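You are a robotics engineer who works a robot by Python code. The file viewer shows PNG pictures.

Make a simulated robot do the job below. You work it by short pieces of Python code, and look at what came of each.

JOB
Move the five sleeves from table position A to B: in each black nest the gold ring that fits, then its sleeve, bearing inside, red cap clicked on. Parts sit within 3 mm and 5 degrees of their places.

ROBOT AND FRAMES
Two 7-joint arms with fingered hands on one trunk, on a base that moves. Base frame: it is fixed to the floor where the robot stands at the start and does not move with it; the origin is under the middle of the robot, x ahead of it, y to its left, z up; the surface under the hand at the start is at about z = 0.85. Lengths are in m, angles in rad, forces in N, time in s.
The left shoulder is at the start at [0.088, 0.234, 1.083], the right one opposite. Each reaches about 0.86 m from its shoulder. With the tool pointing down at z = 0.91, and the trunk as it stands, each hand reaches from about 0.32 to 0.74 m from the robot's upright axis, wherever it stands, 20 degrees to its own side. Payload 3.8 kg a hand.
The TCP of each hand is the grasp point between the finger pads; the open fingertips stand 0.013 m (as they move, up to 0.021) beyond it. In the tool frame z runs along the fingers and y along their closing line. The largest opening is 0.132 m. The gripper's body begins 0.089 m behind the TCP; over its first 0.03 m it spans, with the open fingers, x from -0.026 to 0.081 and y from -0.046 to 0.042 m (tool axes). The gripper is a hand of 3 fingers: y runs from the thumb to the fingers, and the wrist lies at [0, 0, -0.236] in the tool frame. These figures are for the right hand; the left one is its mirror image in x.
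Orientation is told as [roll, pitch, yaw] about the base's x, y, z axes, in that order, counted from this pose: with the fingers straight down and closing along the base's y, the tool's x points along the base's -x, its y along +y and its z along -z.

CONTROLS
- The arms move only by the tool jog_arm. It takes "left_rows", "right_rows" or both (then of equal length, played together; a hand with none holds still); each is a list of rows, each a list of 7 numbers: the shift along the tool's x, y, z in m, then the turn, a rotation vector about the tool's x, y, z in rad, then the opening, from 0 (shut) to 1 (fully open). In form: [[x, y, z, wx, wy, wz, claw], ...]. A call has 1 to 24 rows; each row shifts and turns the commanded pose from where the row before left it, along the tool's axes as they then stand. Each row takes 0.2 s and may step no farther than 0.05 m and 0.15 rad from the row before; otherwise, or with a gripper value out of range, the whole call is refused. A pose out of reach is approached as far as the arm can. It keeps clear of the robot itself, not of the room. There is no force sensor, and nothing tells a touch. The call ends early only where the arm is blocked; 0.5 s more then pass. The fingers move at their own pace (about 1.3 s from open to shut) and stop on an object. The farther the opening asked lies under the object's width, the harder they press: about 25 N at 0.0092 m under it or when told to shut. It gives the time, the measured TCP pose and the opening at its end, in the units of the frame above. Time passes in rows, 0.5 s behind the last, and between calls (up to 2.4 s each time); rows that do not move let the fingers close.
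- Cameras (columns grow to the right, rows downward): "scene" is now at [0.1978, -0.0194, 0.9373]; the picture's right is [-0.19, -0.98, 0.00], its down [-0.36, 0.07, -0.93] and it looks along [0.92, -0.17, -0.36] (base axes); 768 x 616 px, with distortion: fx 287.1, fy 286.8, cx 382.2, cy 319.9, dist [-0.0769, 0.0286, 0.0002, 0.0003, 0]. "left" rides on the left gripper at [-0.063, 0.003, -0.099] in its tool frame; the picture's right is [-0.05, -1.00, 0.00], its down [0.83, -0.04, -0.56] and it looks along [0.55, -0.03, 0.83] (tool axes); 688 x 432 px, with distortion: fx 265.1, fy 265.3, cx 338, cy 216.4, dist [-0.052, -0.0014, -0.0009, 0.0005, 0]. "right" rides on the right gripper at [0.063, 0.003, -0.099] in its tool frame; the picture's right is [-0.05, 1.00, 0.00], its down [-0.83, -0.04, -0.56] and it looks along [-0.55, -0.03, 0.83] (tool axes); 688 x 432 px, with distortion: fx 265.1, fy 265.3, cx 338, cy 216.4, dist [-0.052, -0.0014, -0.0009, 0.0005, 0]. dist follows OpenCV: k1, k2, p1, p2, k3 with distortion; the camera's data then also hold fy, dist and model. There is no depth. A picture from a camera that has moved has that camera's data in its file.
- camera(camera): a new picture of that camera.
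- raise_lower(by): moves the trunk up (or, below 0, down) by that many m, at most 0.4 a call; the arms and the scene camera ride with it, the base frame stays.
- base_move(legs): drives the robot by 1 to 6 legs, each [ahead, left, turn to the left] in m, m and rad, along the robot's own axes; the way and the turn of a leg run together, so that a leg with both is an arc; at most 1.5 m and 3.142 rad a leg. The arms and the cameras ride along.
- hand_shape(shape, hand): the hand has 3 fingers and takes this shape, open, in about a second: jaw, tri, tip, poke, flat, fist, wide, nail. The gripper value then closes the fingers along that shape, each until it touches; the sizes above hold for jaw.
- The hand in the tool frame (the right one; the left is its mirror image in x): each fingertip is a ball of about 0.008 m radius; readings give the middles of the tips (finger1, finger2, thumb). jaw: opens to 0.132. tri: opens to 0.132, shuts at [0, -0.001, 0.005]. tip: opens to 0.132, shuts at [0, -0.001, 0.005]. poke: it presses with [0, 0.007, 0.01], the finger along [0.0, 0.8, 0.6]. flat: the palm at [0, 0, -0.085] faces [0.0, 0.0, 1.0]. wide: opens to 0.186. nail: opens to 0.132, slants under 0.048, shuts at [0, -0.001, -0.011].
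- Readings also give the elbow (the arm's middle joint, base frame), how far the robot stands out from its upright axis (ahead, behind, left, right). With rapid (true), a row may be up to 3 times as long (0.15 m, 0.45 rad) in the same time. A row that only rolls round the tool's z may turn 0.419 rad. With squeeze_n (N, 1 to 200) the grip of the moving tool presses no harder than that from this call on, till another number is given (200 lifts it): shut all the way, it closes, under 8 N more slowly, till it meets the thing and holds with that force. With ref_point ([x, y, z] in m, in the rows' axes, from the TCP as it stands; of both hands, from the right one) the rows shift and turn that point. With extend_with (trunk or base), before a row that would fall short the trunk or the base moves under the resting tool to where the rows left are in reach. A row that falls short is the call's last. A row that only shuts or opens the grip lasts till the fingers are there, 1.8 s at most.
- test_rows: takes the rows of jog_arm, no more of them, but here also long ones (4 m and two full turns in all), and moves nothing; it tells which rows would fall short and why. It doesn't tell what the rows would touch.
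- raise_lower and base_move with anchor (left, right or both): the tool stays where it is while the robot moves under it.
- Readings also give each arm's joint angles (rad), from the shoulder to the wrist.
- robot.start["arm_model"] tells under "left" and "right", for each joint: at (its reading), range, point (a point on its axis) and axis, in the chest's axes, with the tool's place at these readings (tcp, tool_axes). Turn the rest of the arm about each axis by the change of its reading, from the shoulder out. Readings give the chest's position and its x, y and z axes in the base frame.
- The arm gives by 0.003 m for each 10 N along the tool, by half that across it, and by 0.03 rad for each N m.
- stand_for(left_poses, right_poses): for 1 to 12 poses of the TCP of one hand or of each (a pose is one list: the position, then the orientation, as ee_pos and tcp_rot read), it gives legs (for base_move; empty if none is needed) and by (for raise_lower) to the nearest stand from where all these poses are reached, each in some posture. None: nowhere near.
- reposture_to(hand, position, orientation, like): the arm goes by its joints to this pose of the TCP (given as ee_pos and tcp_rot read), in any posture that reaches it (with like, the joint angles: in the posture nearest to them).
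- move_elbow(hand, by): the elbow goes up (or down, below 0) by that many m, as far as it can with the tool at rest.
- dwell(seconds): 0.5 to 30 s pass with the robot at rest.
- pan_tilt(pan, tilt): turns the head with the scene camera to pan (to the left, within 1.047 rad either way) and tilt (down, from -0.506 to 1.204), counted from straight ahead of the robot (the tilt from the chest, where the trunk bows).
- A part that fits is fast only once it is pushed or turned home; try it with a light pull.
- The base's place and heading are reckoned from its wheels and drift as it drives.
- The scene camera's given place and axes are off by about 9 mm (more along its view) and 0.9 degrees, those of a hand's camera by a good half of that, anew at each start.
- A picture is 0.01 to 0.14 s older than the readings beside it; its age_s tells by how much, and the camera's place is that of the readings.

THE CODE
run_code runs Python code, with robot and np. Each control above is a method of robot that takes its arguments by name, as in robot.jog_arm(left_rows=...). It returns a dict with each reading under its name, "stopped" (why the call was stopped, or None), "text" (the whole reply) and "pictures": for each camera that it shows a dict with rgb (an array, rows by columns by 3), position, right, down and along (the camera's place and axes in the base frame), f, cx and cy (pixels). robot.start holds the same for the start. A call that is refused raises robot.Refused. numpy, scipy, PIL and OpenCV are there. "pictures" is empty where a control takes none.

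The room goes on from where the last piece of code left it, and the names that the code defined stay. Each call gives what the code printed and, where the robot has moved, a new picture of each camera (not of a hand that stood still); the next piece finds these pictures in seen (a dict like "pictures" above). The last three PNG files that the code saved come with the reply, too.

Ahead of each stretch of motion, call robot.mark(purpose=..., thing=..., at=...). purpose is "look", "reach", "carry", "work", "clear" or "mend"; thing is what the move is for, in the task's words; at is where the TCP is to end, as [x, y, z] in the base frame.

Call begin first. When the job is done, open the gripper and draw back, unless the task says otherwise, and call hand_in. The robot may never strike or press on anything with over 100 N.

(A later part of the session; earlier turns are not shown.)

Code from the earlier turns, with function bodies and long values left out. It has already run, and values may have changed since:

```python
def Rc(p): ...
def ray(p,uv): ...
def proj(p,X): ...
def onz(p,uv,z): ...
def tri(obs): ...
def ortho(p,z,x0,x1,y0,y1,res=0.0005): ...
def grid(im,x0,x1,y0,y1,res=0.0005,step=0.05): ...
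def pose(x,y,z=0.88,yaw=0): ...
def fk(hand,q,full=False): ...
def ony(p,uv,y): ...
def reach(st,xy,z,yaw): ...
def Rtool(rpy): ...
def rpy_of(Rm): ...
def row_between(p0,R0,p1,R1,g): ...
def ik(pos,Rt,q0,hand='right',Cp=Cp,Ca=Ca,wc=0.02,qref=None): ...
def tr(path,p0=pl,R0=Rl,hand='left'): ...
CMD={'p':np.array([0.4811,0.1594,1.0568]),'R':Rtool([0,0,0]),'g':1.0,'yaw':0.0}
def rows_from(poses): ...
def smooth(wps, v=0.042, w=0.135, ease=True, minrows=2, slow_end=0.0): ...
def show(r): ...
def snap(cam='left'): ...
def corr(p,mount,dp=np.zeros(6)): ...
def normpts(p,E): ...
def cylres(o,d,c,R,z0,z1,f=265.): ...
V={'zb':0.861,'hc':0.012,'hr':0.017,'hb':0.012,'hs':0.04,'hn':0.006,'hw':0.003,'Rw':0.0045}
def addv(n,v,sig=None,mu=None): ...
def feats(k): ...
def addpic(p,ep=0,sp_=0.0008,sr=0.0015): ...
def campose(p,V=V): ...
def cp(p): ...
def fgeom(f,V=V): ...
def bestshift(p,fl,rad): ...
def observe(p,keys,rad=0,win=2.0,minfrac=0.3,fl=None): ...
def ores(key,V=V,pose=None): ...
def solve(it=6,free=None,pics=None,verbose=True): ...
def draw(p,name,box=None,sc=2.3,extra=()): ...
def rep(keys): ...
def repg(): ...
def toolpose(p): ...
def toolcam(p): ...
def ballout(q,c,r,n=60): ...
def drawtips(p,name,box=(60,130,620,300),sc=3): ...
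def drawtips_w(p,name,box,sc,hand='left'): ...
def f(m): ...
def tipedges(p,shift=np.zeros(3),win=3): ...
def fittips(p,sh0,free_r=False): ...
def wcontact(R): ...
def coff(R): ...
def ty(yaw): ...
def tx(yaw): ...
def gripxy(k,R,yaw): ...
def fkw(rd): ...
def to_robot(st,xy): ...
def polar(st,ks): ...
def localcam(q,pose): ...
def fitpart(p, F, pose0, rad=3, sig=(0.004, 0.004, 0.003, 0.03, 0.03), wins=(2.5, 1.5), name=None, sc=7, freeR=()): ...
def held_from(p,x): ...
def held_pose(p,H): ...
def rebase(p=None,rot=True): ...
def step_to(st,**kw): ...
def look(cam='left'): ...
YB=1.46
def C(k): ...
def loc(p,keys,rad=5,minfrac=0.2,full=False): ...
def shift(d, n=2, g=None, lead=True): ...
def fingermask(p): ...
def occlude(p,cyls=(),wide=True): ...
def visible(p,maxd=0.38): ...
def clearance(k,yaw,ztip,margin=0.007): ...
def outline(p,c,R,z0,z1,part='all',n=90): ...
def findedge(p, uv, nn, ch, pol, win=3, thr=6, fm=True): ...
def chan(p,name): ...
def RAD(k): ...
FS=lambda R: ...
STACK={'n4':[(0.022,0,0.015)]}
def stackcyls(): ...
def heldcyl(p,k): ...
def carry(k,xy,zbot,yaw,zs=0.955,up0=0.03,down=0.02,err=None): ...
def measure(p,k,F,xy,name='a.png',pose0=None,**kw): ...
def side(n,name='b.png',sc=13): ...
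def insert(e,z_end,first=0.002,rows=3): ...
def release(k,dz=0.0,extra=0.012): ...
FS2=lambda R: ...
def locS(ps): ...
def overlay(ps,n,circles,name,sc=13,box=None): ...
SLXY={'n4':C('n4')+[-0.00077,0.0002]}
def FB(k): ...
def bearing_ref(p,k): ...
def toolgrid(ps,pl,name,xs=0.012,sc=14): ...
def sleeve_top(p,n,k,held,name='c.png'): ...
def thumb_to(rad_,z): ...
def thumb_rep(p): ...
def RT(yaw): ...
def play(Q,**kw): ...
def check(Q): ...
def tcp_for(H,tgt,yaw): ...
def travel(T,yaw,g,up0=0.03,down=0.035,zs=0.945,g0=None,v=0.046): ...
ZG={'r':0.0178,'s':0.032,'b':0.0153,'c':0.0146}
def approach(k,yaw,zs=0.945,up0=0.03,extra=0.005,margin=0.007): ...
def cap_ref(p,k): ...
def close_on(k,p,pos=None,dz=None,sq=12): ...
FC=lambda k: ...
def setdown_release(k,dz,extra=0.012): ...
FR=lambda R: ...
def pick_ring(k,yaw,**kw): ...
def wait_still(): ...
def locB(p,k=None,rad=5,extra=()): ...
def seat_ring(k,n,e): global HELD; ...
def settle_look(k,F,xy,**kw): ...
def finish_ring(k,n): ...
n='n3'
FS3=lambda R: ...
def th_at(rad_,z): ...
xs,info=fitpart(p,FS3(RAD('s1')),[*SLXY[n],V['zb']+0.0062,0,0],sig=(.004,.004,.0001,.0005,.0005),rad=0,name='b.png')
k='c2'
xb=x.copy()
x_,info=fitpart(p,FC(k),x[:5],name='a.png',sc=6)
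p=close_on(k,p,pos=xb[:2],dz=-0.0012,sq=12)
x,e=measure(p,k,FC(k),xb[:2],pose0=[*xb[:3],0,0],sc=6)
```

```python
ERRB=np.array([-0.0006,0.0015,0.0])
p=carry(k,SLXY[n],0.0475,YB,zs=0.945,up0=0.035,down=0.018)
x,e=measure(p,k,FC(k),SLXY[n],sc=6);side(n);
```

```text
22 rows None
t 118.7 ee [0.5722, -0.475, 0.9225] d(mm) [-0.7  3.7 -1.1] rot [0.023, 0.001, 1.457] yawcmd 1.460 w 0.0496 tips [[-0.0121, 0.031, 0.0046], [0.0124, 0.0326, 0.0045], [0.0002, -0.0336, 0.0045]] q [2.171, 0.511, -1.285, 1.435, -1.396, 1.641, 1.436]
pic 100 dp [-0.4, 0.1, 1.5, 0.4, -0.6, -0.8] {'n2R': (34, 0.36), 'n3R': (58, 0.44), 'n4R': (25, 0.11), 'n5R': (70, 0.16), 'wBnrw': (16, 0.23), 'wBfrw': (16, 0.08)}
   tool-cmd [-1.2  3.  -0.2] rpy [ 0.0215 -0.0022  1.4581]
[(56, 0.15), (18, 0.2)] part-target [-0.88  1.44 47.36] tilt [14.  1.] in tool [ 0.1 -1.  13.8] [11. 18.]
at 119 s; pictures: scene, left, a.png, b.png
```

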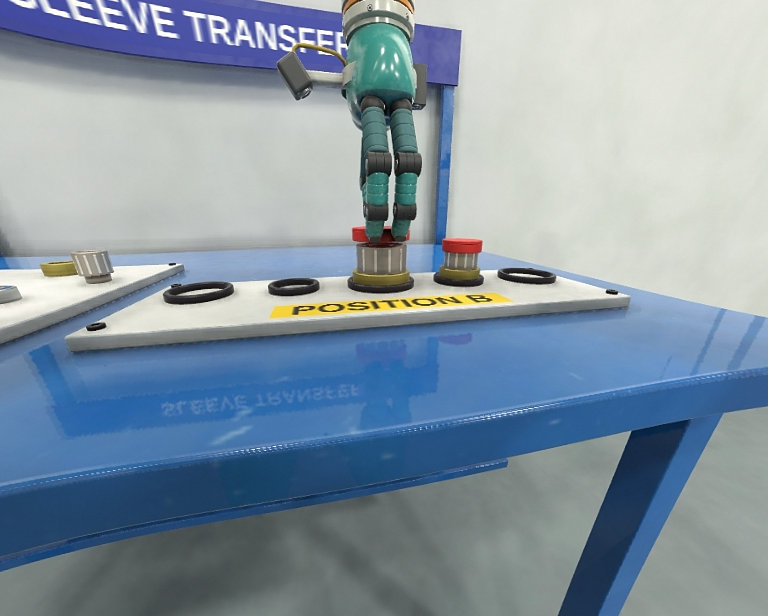

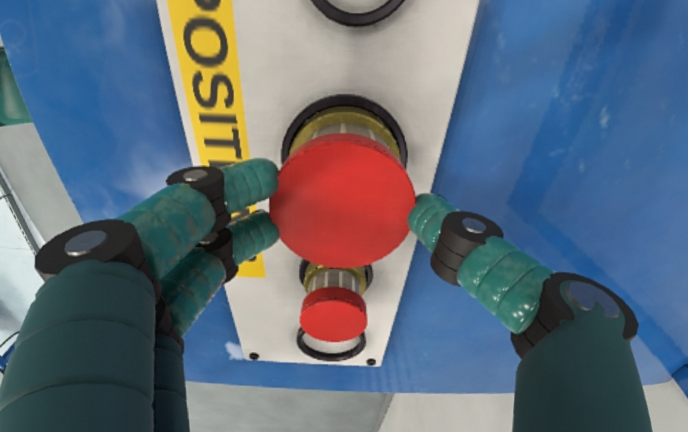

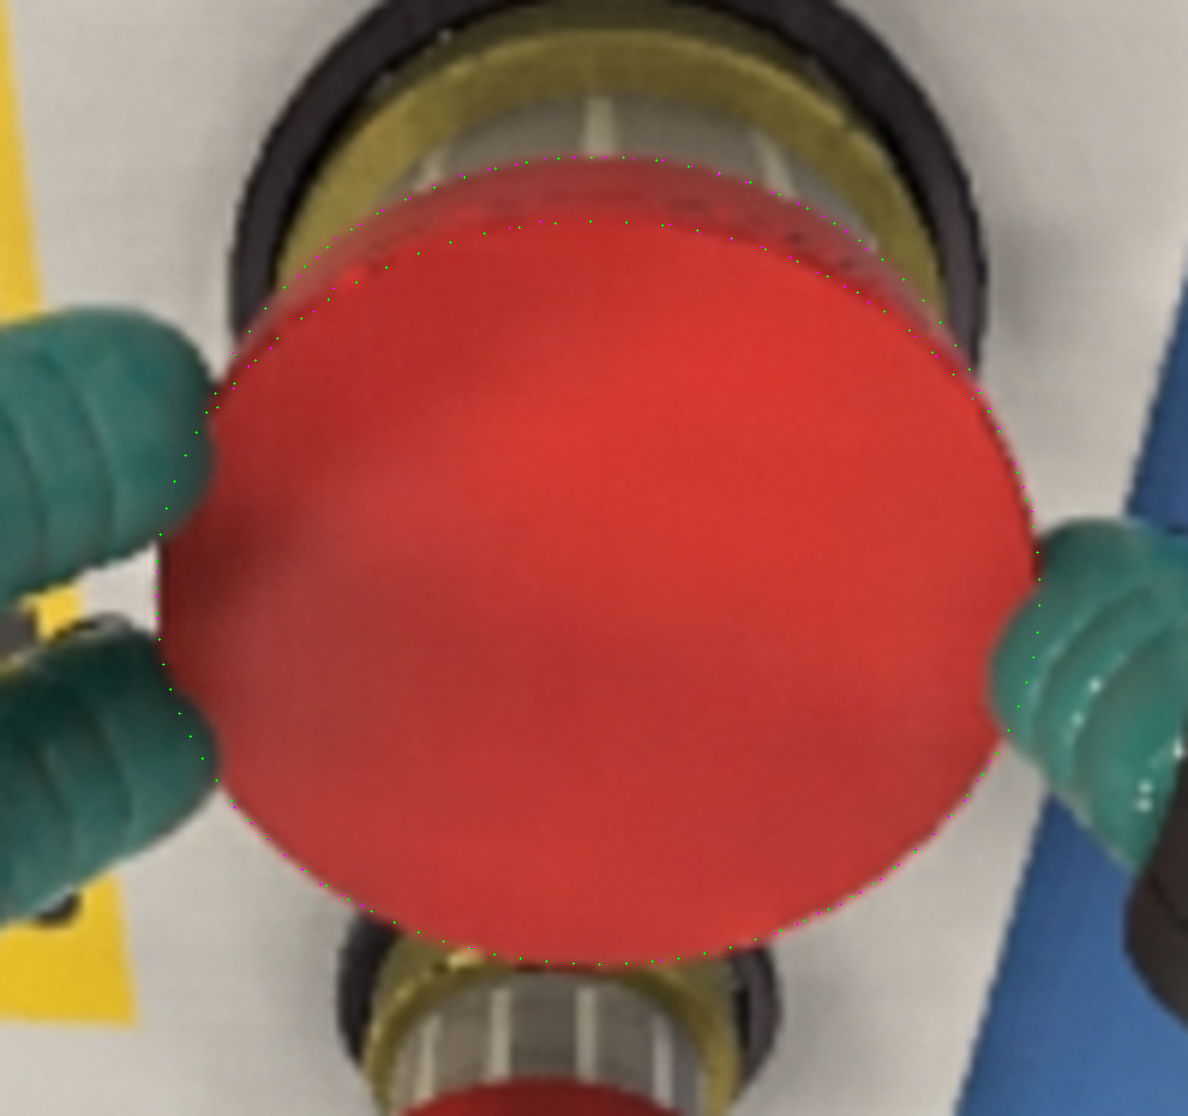

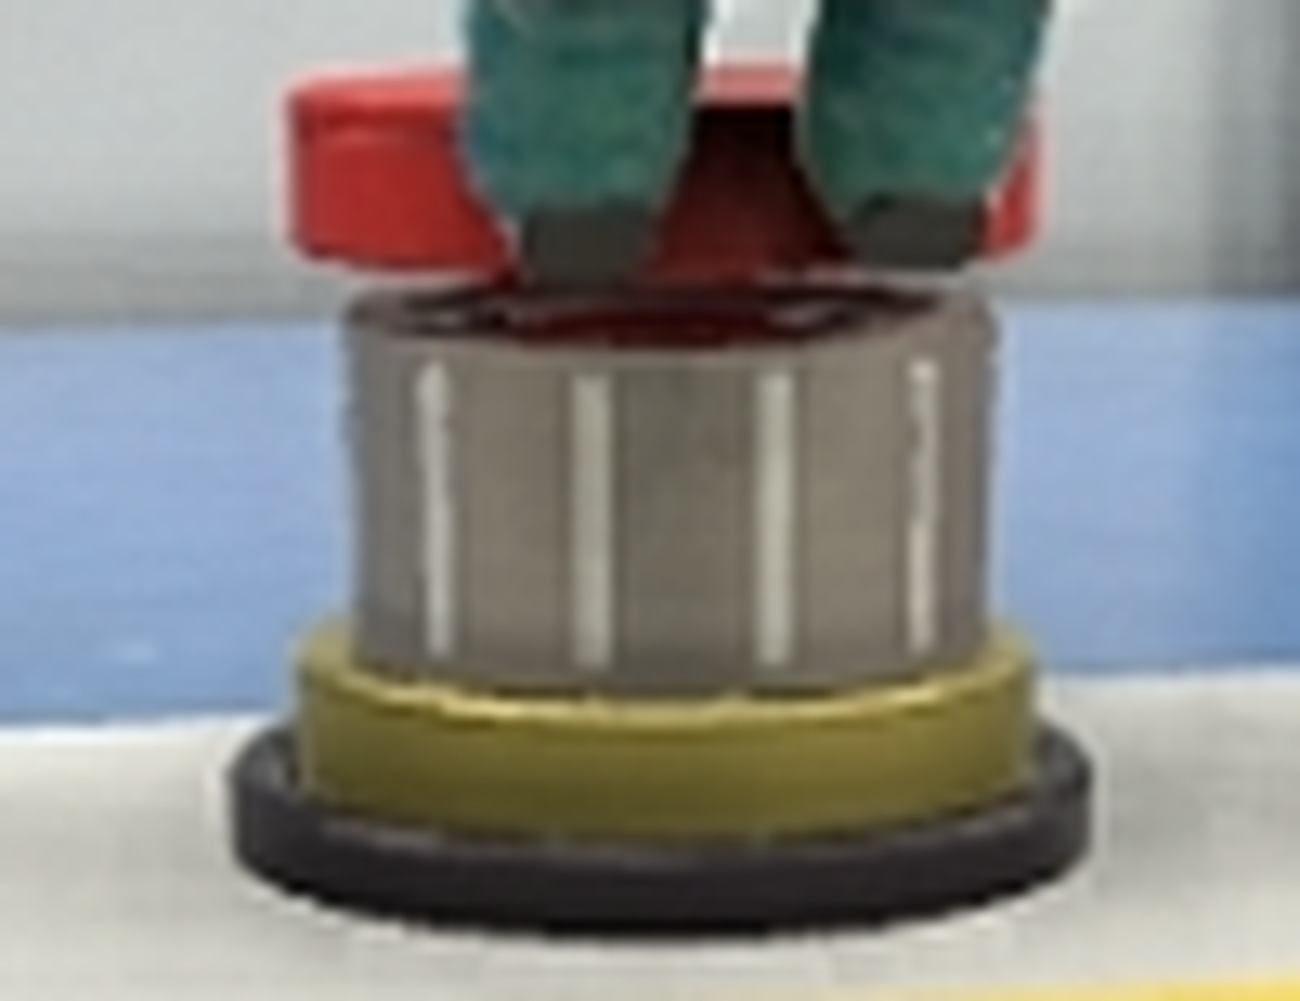

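```python
MEAN=np.array([-0.0005,0.00175,0.0])
def eeff(p,e,a=0.7):
    dev=toolpose(p)[0]-p['cmd']['p']-MEAN;return np.array([e[0]-a*dev[0],e[1]-a*dev[1],e[2]])
HELD=held_from(p,x);print(eeff(p,e)*1e3)
r=insert(eeff(p,e),0.0420,first=0.002,rows=2)
p=look();locB(p,k);x,e=measure(p,k,FC(k),SLXY[n],sc=6);side(n);
```

```text
[-0.3908  0.5419 47.3576]
t 119.6 ee [0.5726, -0.4775, 0.9176] d(mm) [-0.7  1.8 -0.7] rot [0.023, 0.001, 1.457] yawcmd 1.460 w 0.0496 tips [[-0.0121, 0.031, 0.0046], [0.0124, 0.0326, 0.0045], [0.0002, -0.0336, 0.0045]] q [2.164, 0.506, -1.29, 1.431, -1.403, 1.634, 1.435]
pic 102 dp [-0.8, 0.2, 0.7, 1.6, -0.1, 0.4] {'n2R': (28, 0.27), 'n3R': (59, 0.43), 'n4R': (30, 0.13), 'n5R': (70, 0.14), 'wBnrw': (16, 0.23), 'wBfrw': (17, 0.21)}
   tool-cmd [-0.5  2.2  0.2] rpy [ 0.0219 -0.0036  1.4574]
[(55, 0.11), (12, 0.08)] part-target [ 0.23  0.08 42.47] tilt [19.  5.] in tool [ 0.1 -1.  13.7] [15. 15.]
at 120 s; pictures: scene, left, a.png, b.png
```

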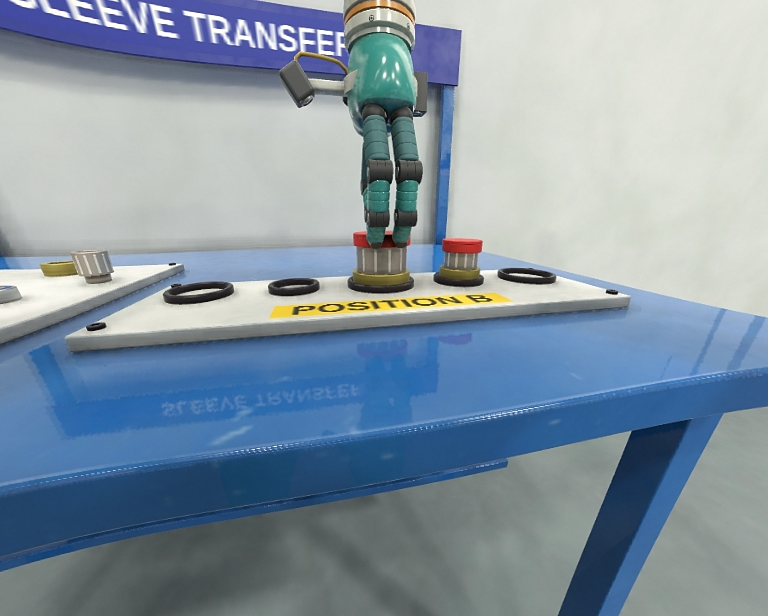

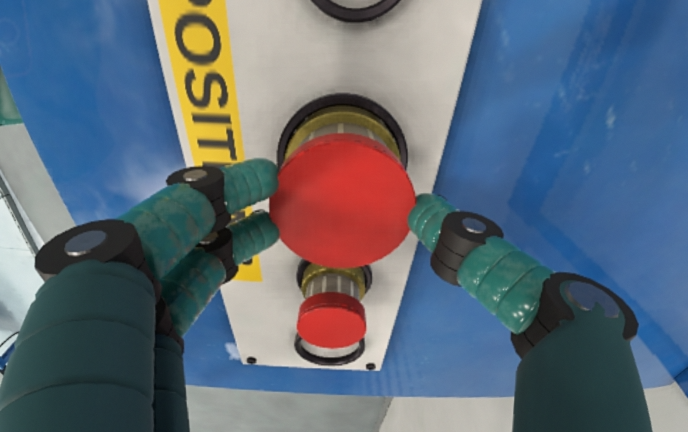

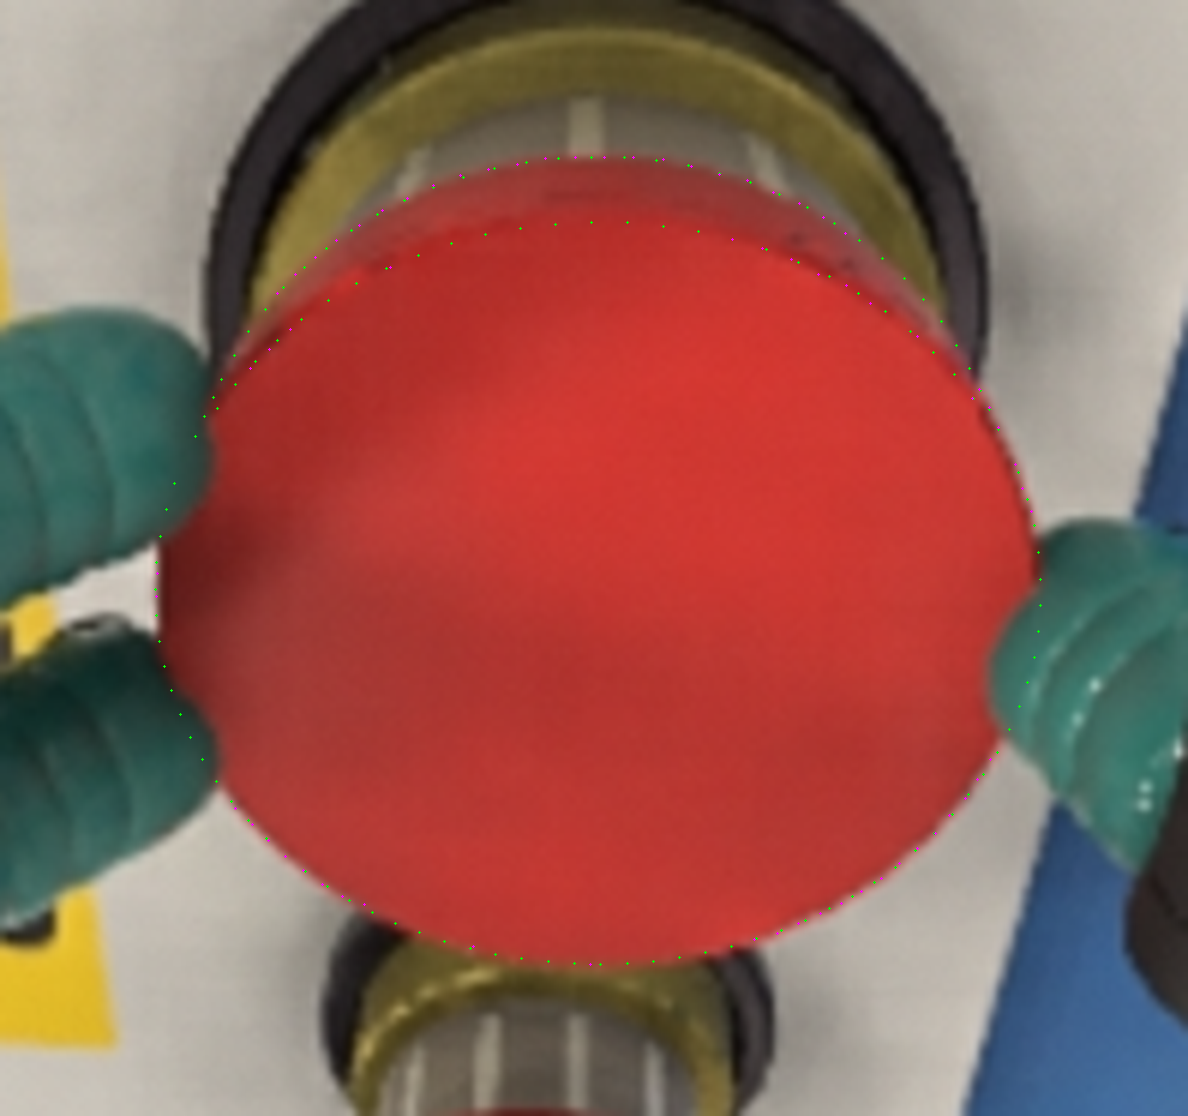

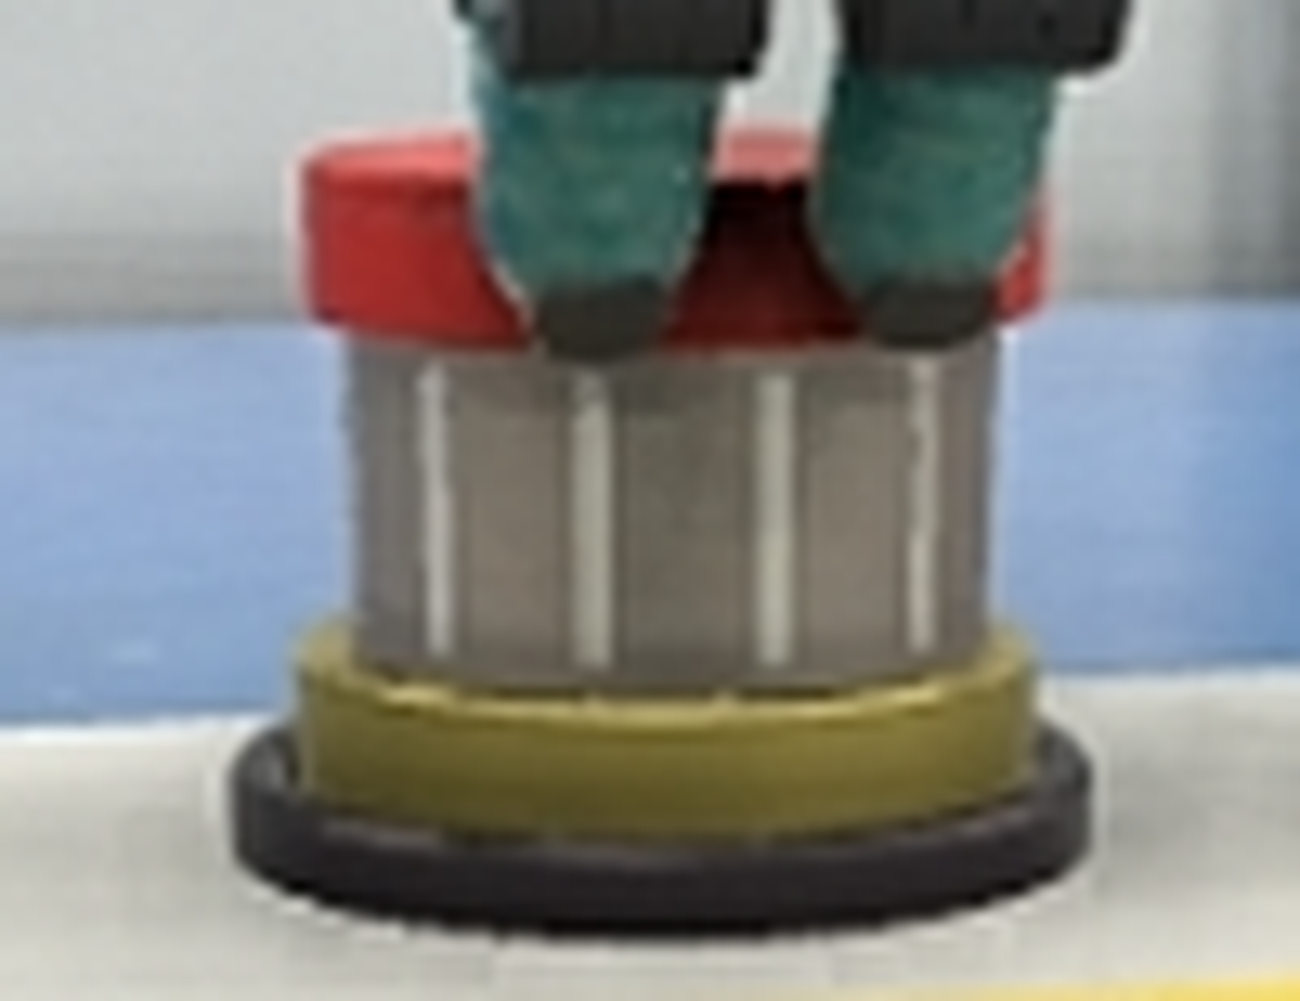

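```python
robot.mark(purpose='work',thing='red cap',at=[round(float(v),3) for v in CMD['p']-[0,0,0.009]])
r=insert(eeff(p,e),0.034,first=0.002,rows=2)
p=look();locB(p,k);x,e=measure(p,k,FC(k),SLXY[n],sc=6)
if e[2]<0.038 and np.abs(x[3:5]).max()<0.05:
    r=play(shift([0,0,-0.008],4),squeeze_n=22)
    p=look();locB(p,k);x,e=measure(p,k,FC(k),SLXY[n],sc=6)
side(n);
```

```text
t 120.4 ee [0.5732, -0.4782, 0.9099] d(mm) [0.2 0.9 0.1] rot [0.023, 0.001, 1.457] yawcmd 1.460 w 0.0496 tips [[-0.0121, 0.031, 0.0046], [0.0124, 0.0326, 0.0045], [0.0002, -0.0336, 0.0045]] q [2.145, 0.501, -1.307, 1.435, -1.412, 1.611, 1.435]
pic 104 dp [0.3, 0.7, 0.8, 2.6, -0.5, -0.1] {'n2R': (28, 0.38), 'n3R': (57, 0.5), 'n4R': (39, 0.18), 'n5R': (68, 0.19), 'wBnrw': (16, 0.11), 'wBfrw': (17, 0.08)}
   tool-cmd [-1.2  2.1  1.2] rpy [ 0.0218 -0.0043  1.4578]
[(50, 0.11), (15, 0.2)] part-target [-0.64  0.24 35.24] tilt [22.  5.] in tool [ 0.  -1.1 13.5] [17. 14.]
t 121.5 ee [0.5722, -0.4773, 0.9076] d(mm) [-0.8  1.8  5.8] rot [0.018, 0.003, 1.458] yawcmd 1.460 w 0.0485 tips [[-0.0121, 0.031, 0.0046], [0.012, 0.0303, 0.0049], [0.0002, -0.0336, 0.0045]] q [2.14, 0.503, -1.309, 1.44, -1.419, 1.602, 1.436]
pic 105 dp [-0.6, 0.5, 1.0, 2.0, -0.5, 1.4] {'n2R': (26, 0.34), 'n3R': (57, 0.44), 'n4R': (43, 0.19), 'n5R': (65, 0.16), 'wBnrw': (16, 0.11), 'wBfrw': (17, 0.14)}
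   tool-cmd [-1.1  2.1  6.6] rpy [0.0194 0.0001 1.4584]
[(43, 0.14), (22, 0.17)] part-target [-0.33  0.55 34.21] tilt [24.  4.] in tool [-0.3 -1.2 11.8] [24. 13.]
at 122 s; pictures: scene, left, a.png, b.png
```

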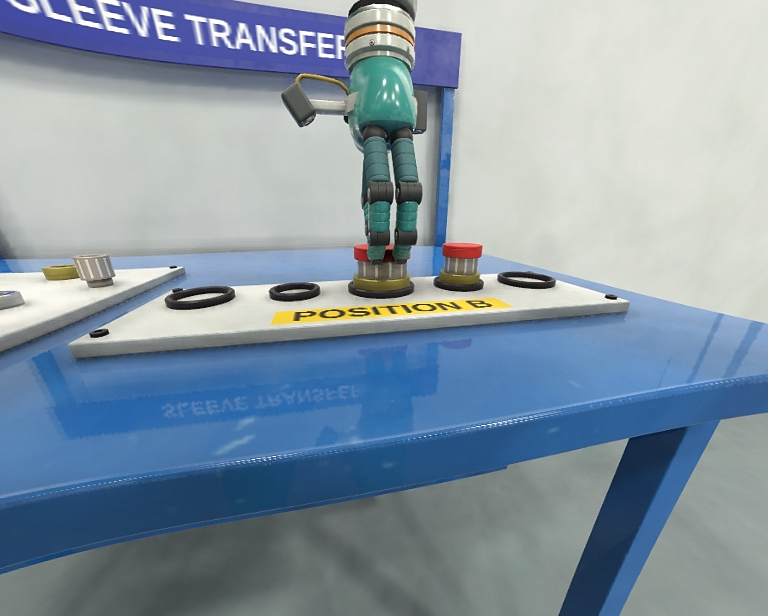

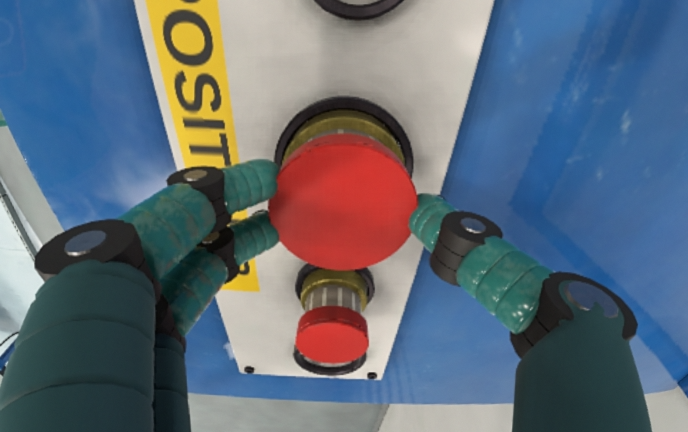

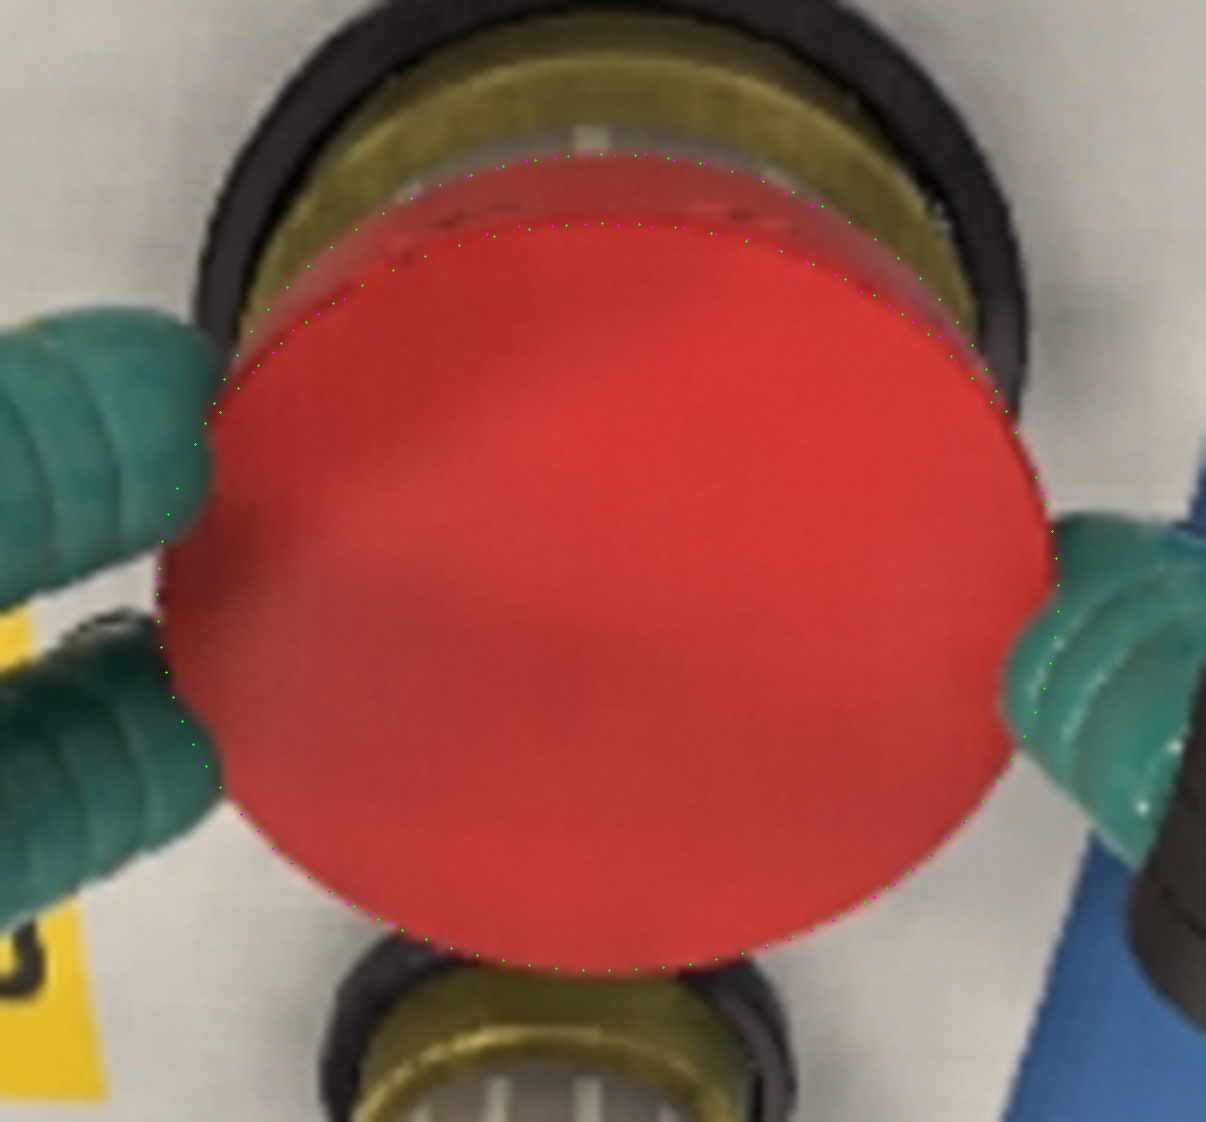

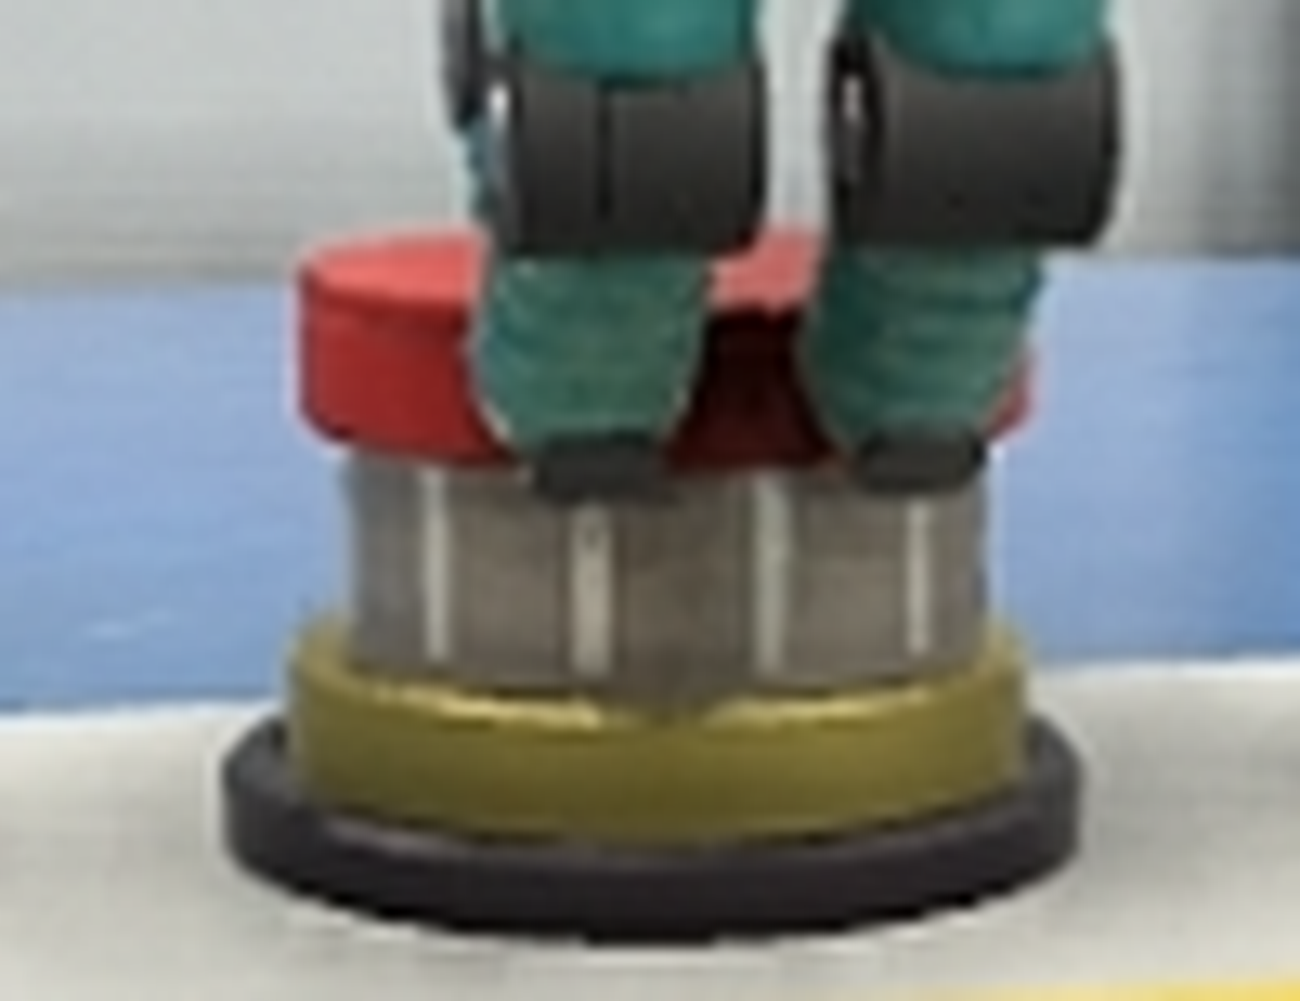

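```python
r=play(shift([0,0,0.0105],3))
p=look();locB(p,k);x,e=measure(p,k,FC(k),SLXY[n],sc=6);side(n);
```

```text
t 122.6 ee [0.5718, -0.477, 0.9099] d(mm) [-1.2  2.1 -2.4] rot [0.02, -0.001, 1.459] yawcmd 1.460 w 0.0482 tips [[-0.0127, 0.0304, 0.005], [0.012, 0.0303, 0.0049], [0.0002, -0.0336, 0.0045]] q [2.145, 0.501, -1.307, 1.44, -1.414, 1.609, 1.44]
pic 107 dp [-0.2, 0.2, 1.5, 1.1, -0.3, 1.8] {'n2R': (26, 0.34), 'n3R': (58, 0.45), 'n4R': (37, 0.18), 'n5R': (69, 0.21), 'wBnrw': (16, 0.14), 'wBfrw': (17, 0.28)}
   tool-cmd [-2.1  1.5 -1.5] rpy [ 0.0207 -0.0042  1.458 ]
[(47, 0.09), (18, 0.24)] part-target [-1.24  0.11 35.29] tilt [ 61. -12.] in tool [-0.5 -1.3 13.2] [58. 25.]
at 123 s; pictures: scene, left, a.png, b.png
```

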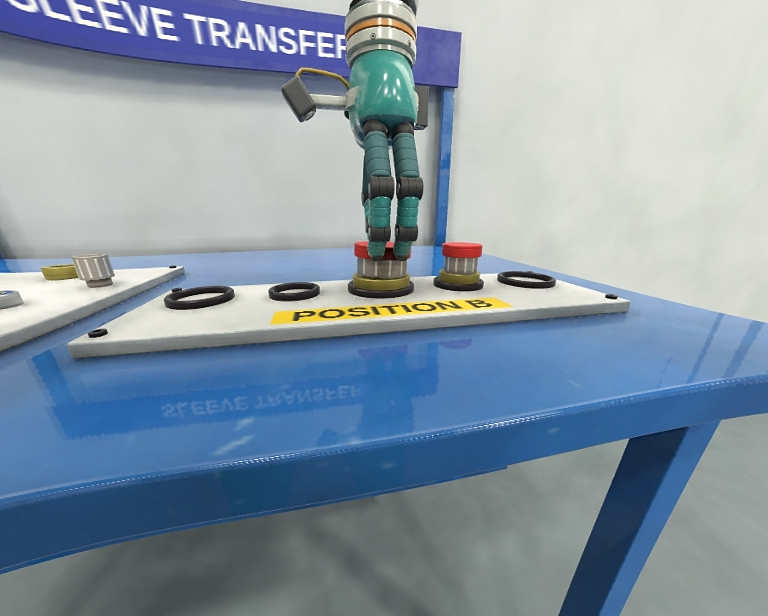

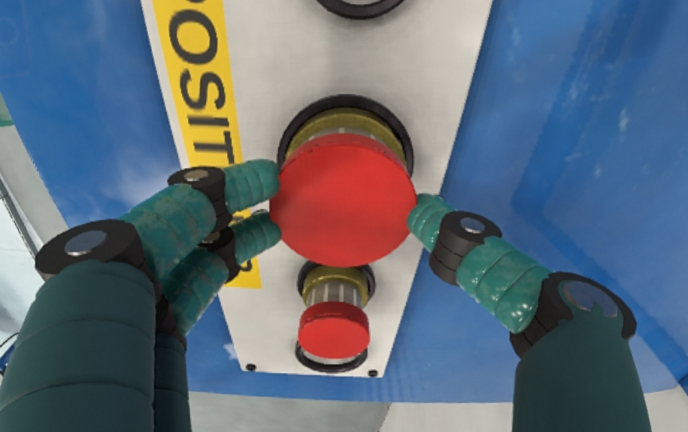

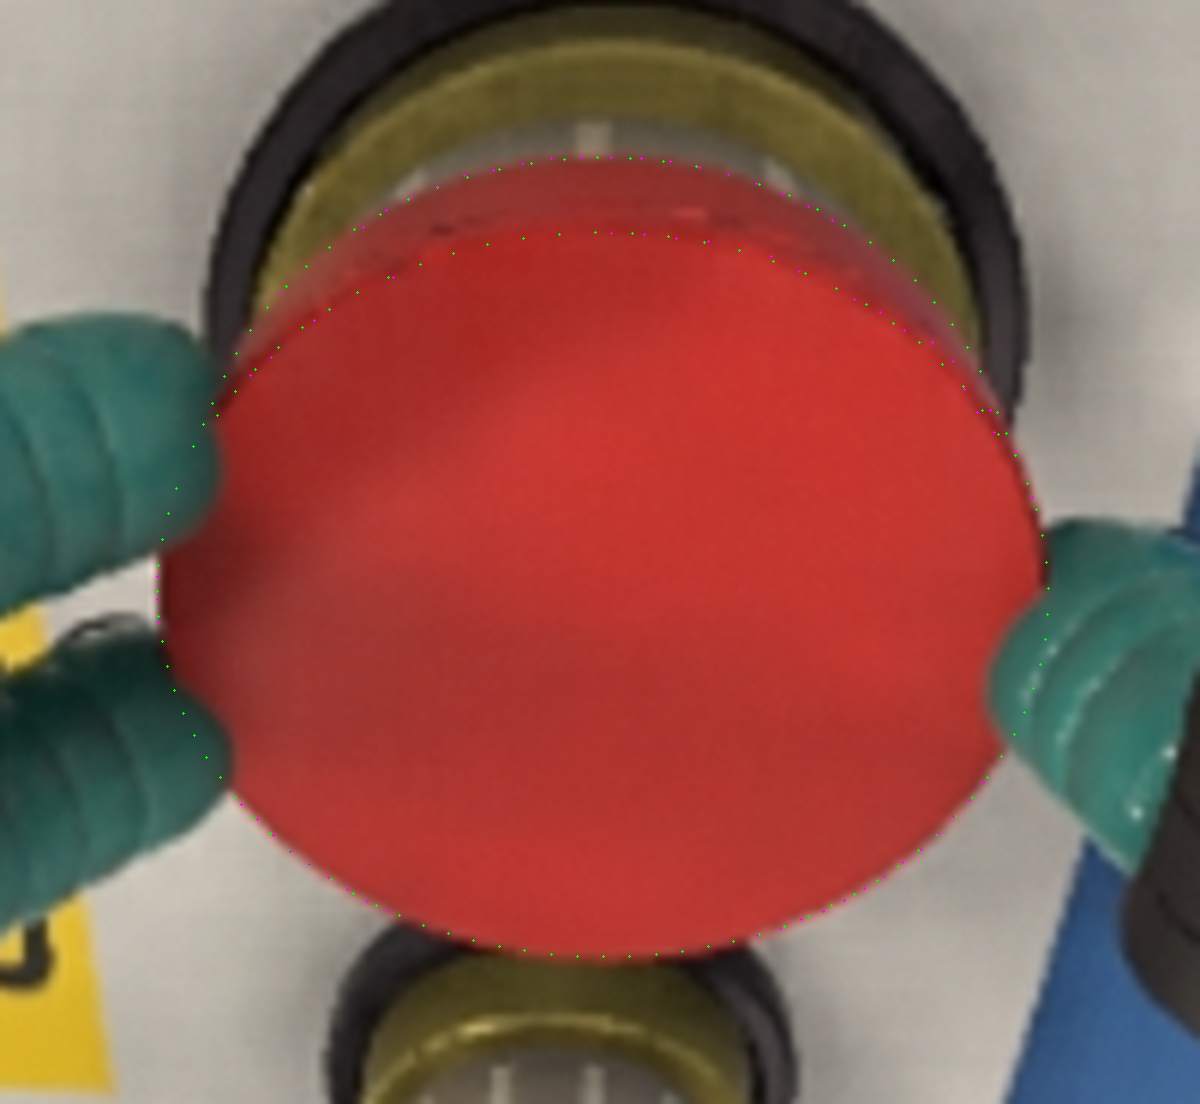

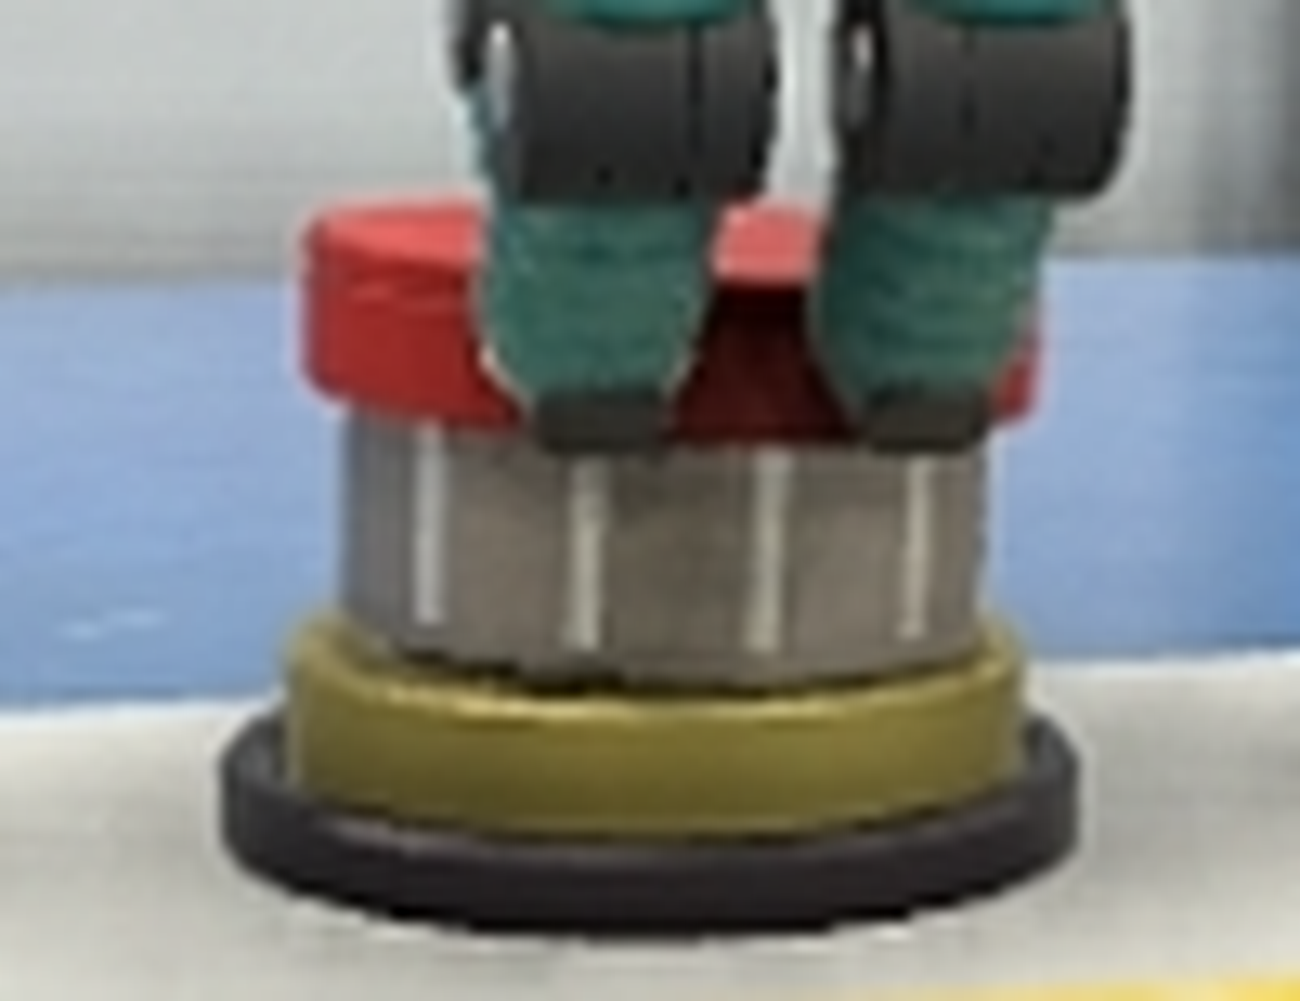

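```python
p=setdown_release(k,-0.0045);STACK[n].append((RAD(k),0.033,0.045));p=look();locB(p)
x,e=measure(p,k,FC(k),C(n),pose0=[*SLXY[n],V['zb']+0.0335,0,0],sc=6);side(n);
print([(y,clearance('r2',y,ZG['r']-0.0044)) for y in (1.1,1.3,1.46,1.6,1.8,2.0)])
```

```text
t 124.3 ee [0.5712, -0.4777, 0.9089] d(mm) [-1.8  1.4  1.1] rot [0.022, 0.002, 1.458] yawcmd 1.460 w 0.0479 tips [[-0.0127, 0.0304, 0.005], [0.012, 0.0303, 0.0049], [0.0006, -0.0333, 0.0045]] q [2.142, 0.501, -1.307, 1.438, -1.415, 1.607, 1.436]
t 125.5 ee [0.5722, -0.4769, 0.9061] d(mm) [-0.8  2.2 -1.7] rot [0.022, 0.001, 1.458] yawcmd 1.460 w 0.0681 tips [[-0.0116, 0.0421, 0.0052], [0.0121, 0.0424, 0.0051], [-0.0001, -0.0446, 0.0044]] q [2.14, 0.499, -1.309, 1.438, -1.417, 1.604, 1.438]
pic 110 dp [-0.3, -0.9, 0.0, 2.4, -0.0, 0.7] {'n2R': (22, 0.32), 'n3R': (61, 0.4), 'n4R': (41, 0.17), 'n5R': (67, 0.17), 'wBnrw': (17, 0.14), 'wBfrw': (17, 0.21)}
   tool-cmd [-1.8  1.2 -0.8] rpy [ 0.022  -0.0028  1.4568]
[(71, 0.15), (13, 0.3)] part-target [-0.58 -0.33 34.  ] tilt [21. -1.] in tool [-1.3 -1.5 10.6] [18. 21.]
[(1.1, (0.0147, 'r1')), (1.3, (0.0116, 'r1')), (1.46, (0.012, 'r1')), (1.6, (0.0126, 'r1')), (1.8, (0.0116, 'r1')), (2.0, (0.0146, 'r1'))]
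at 126 s; pictures: scene, left, a.png, b.png
```

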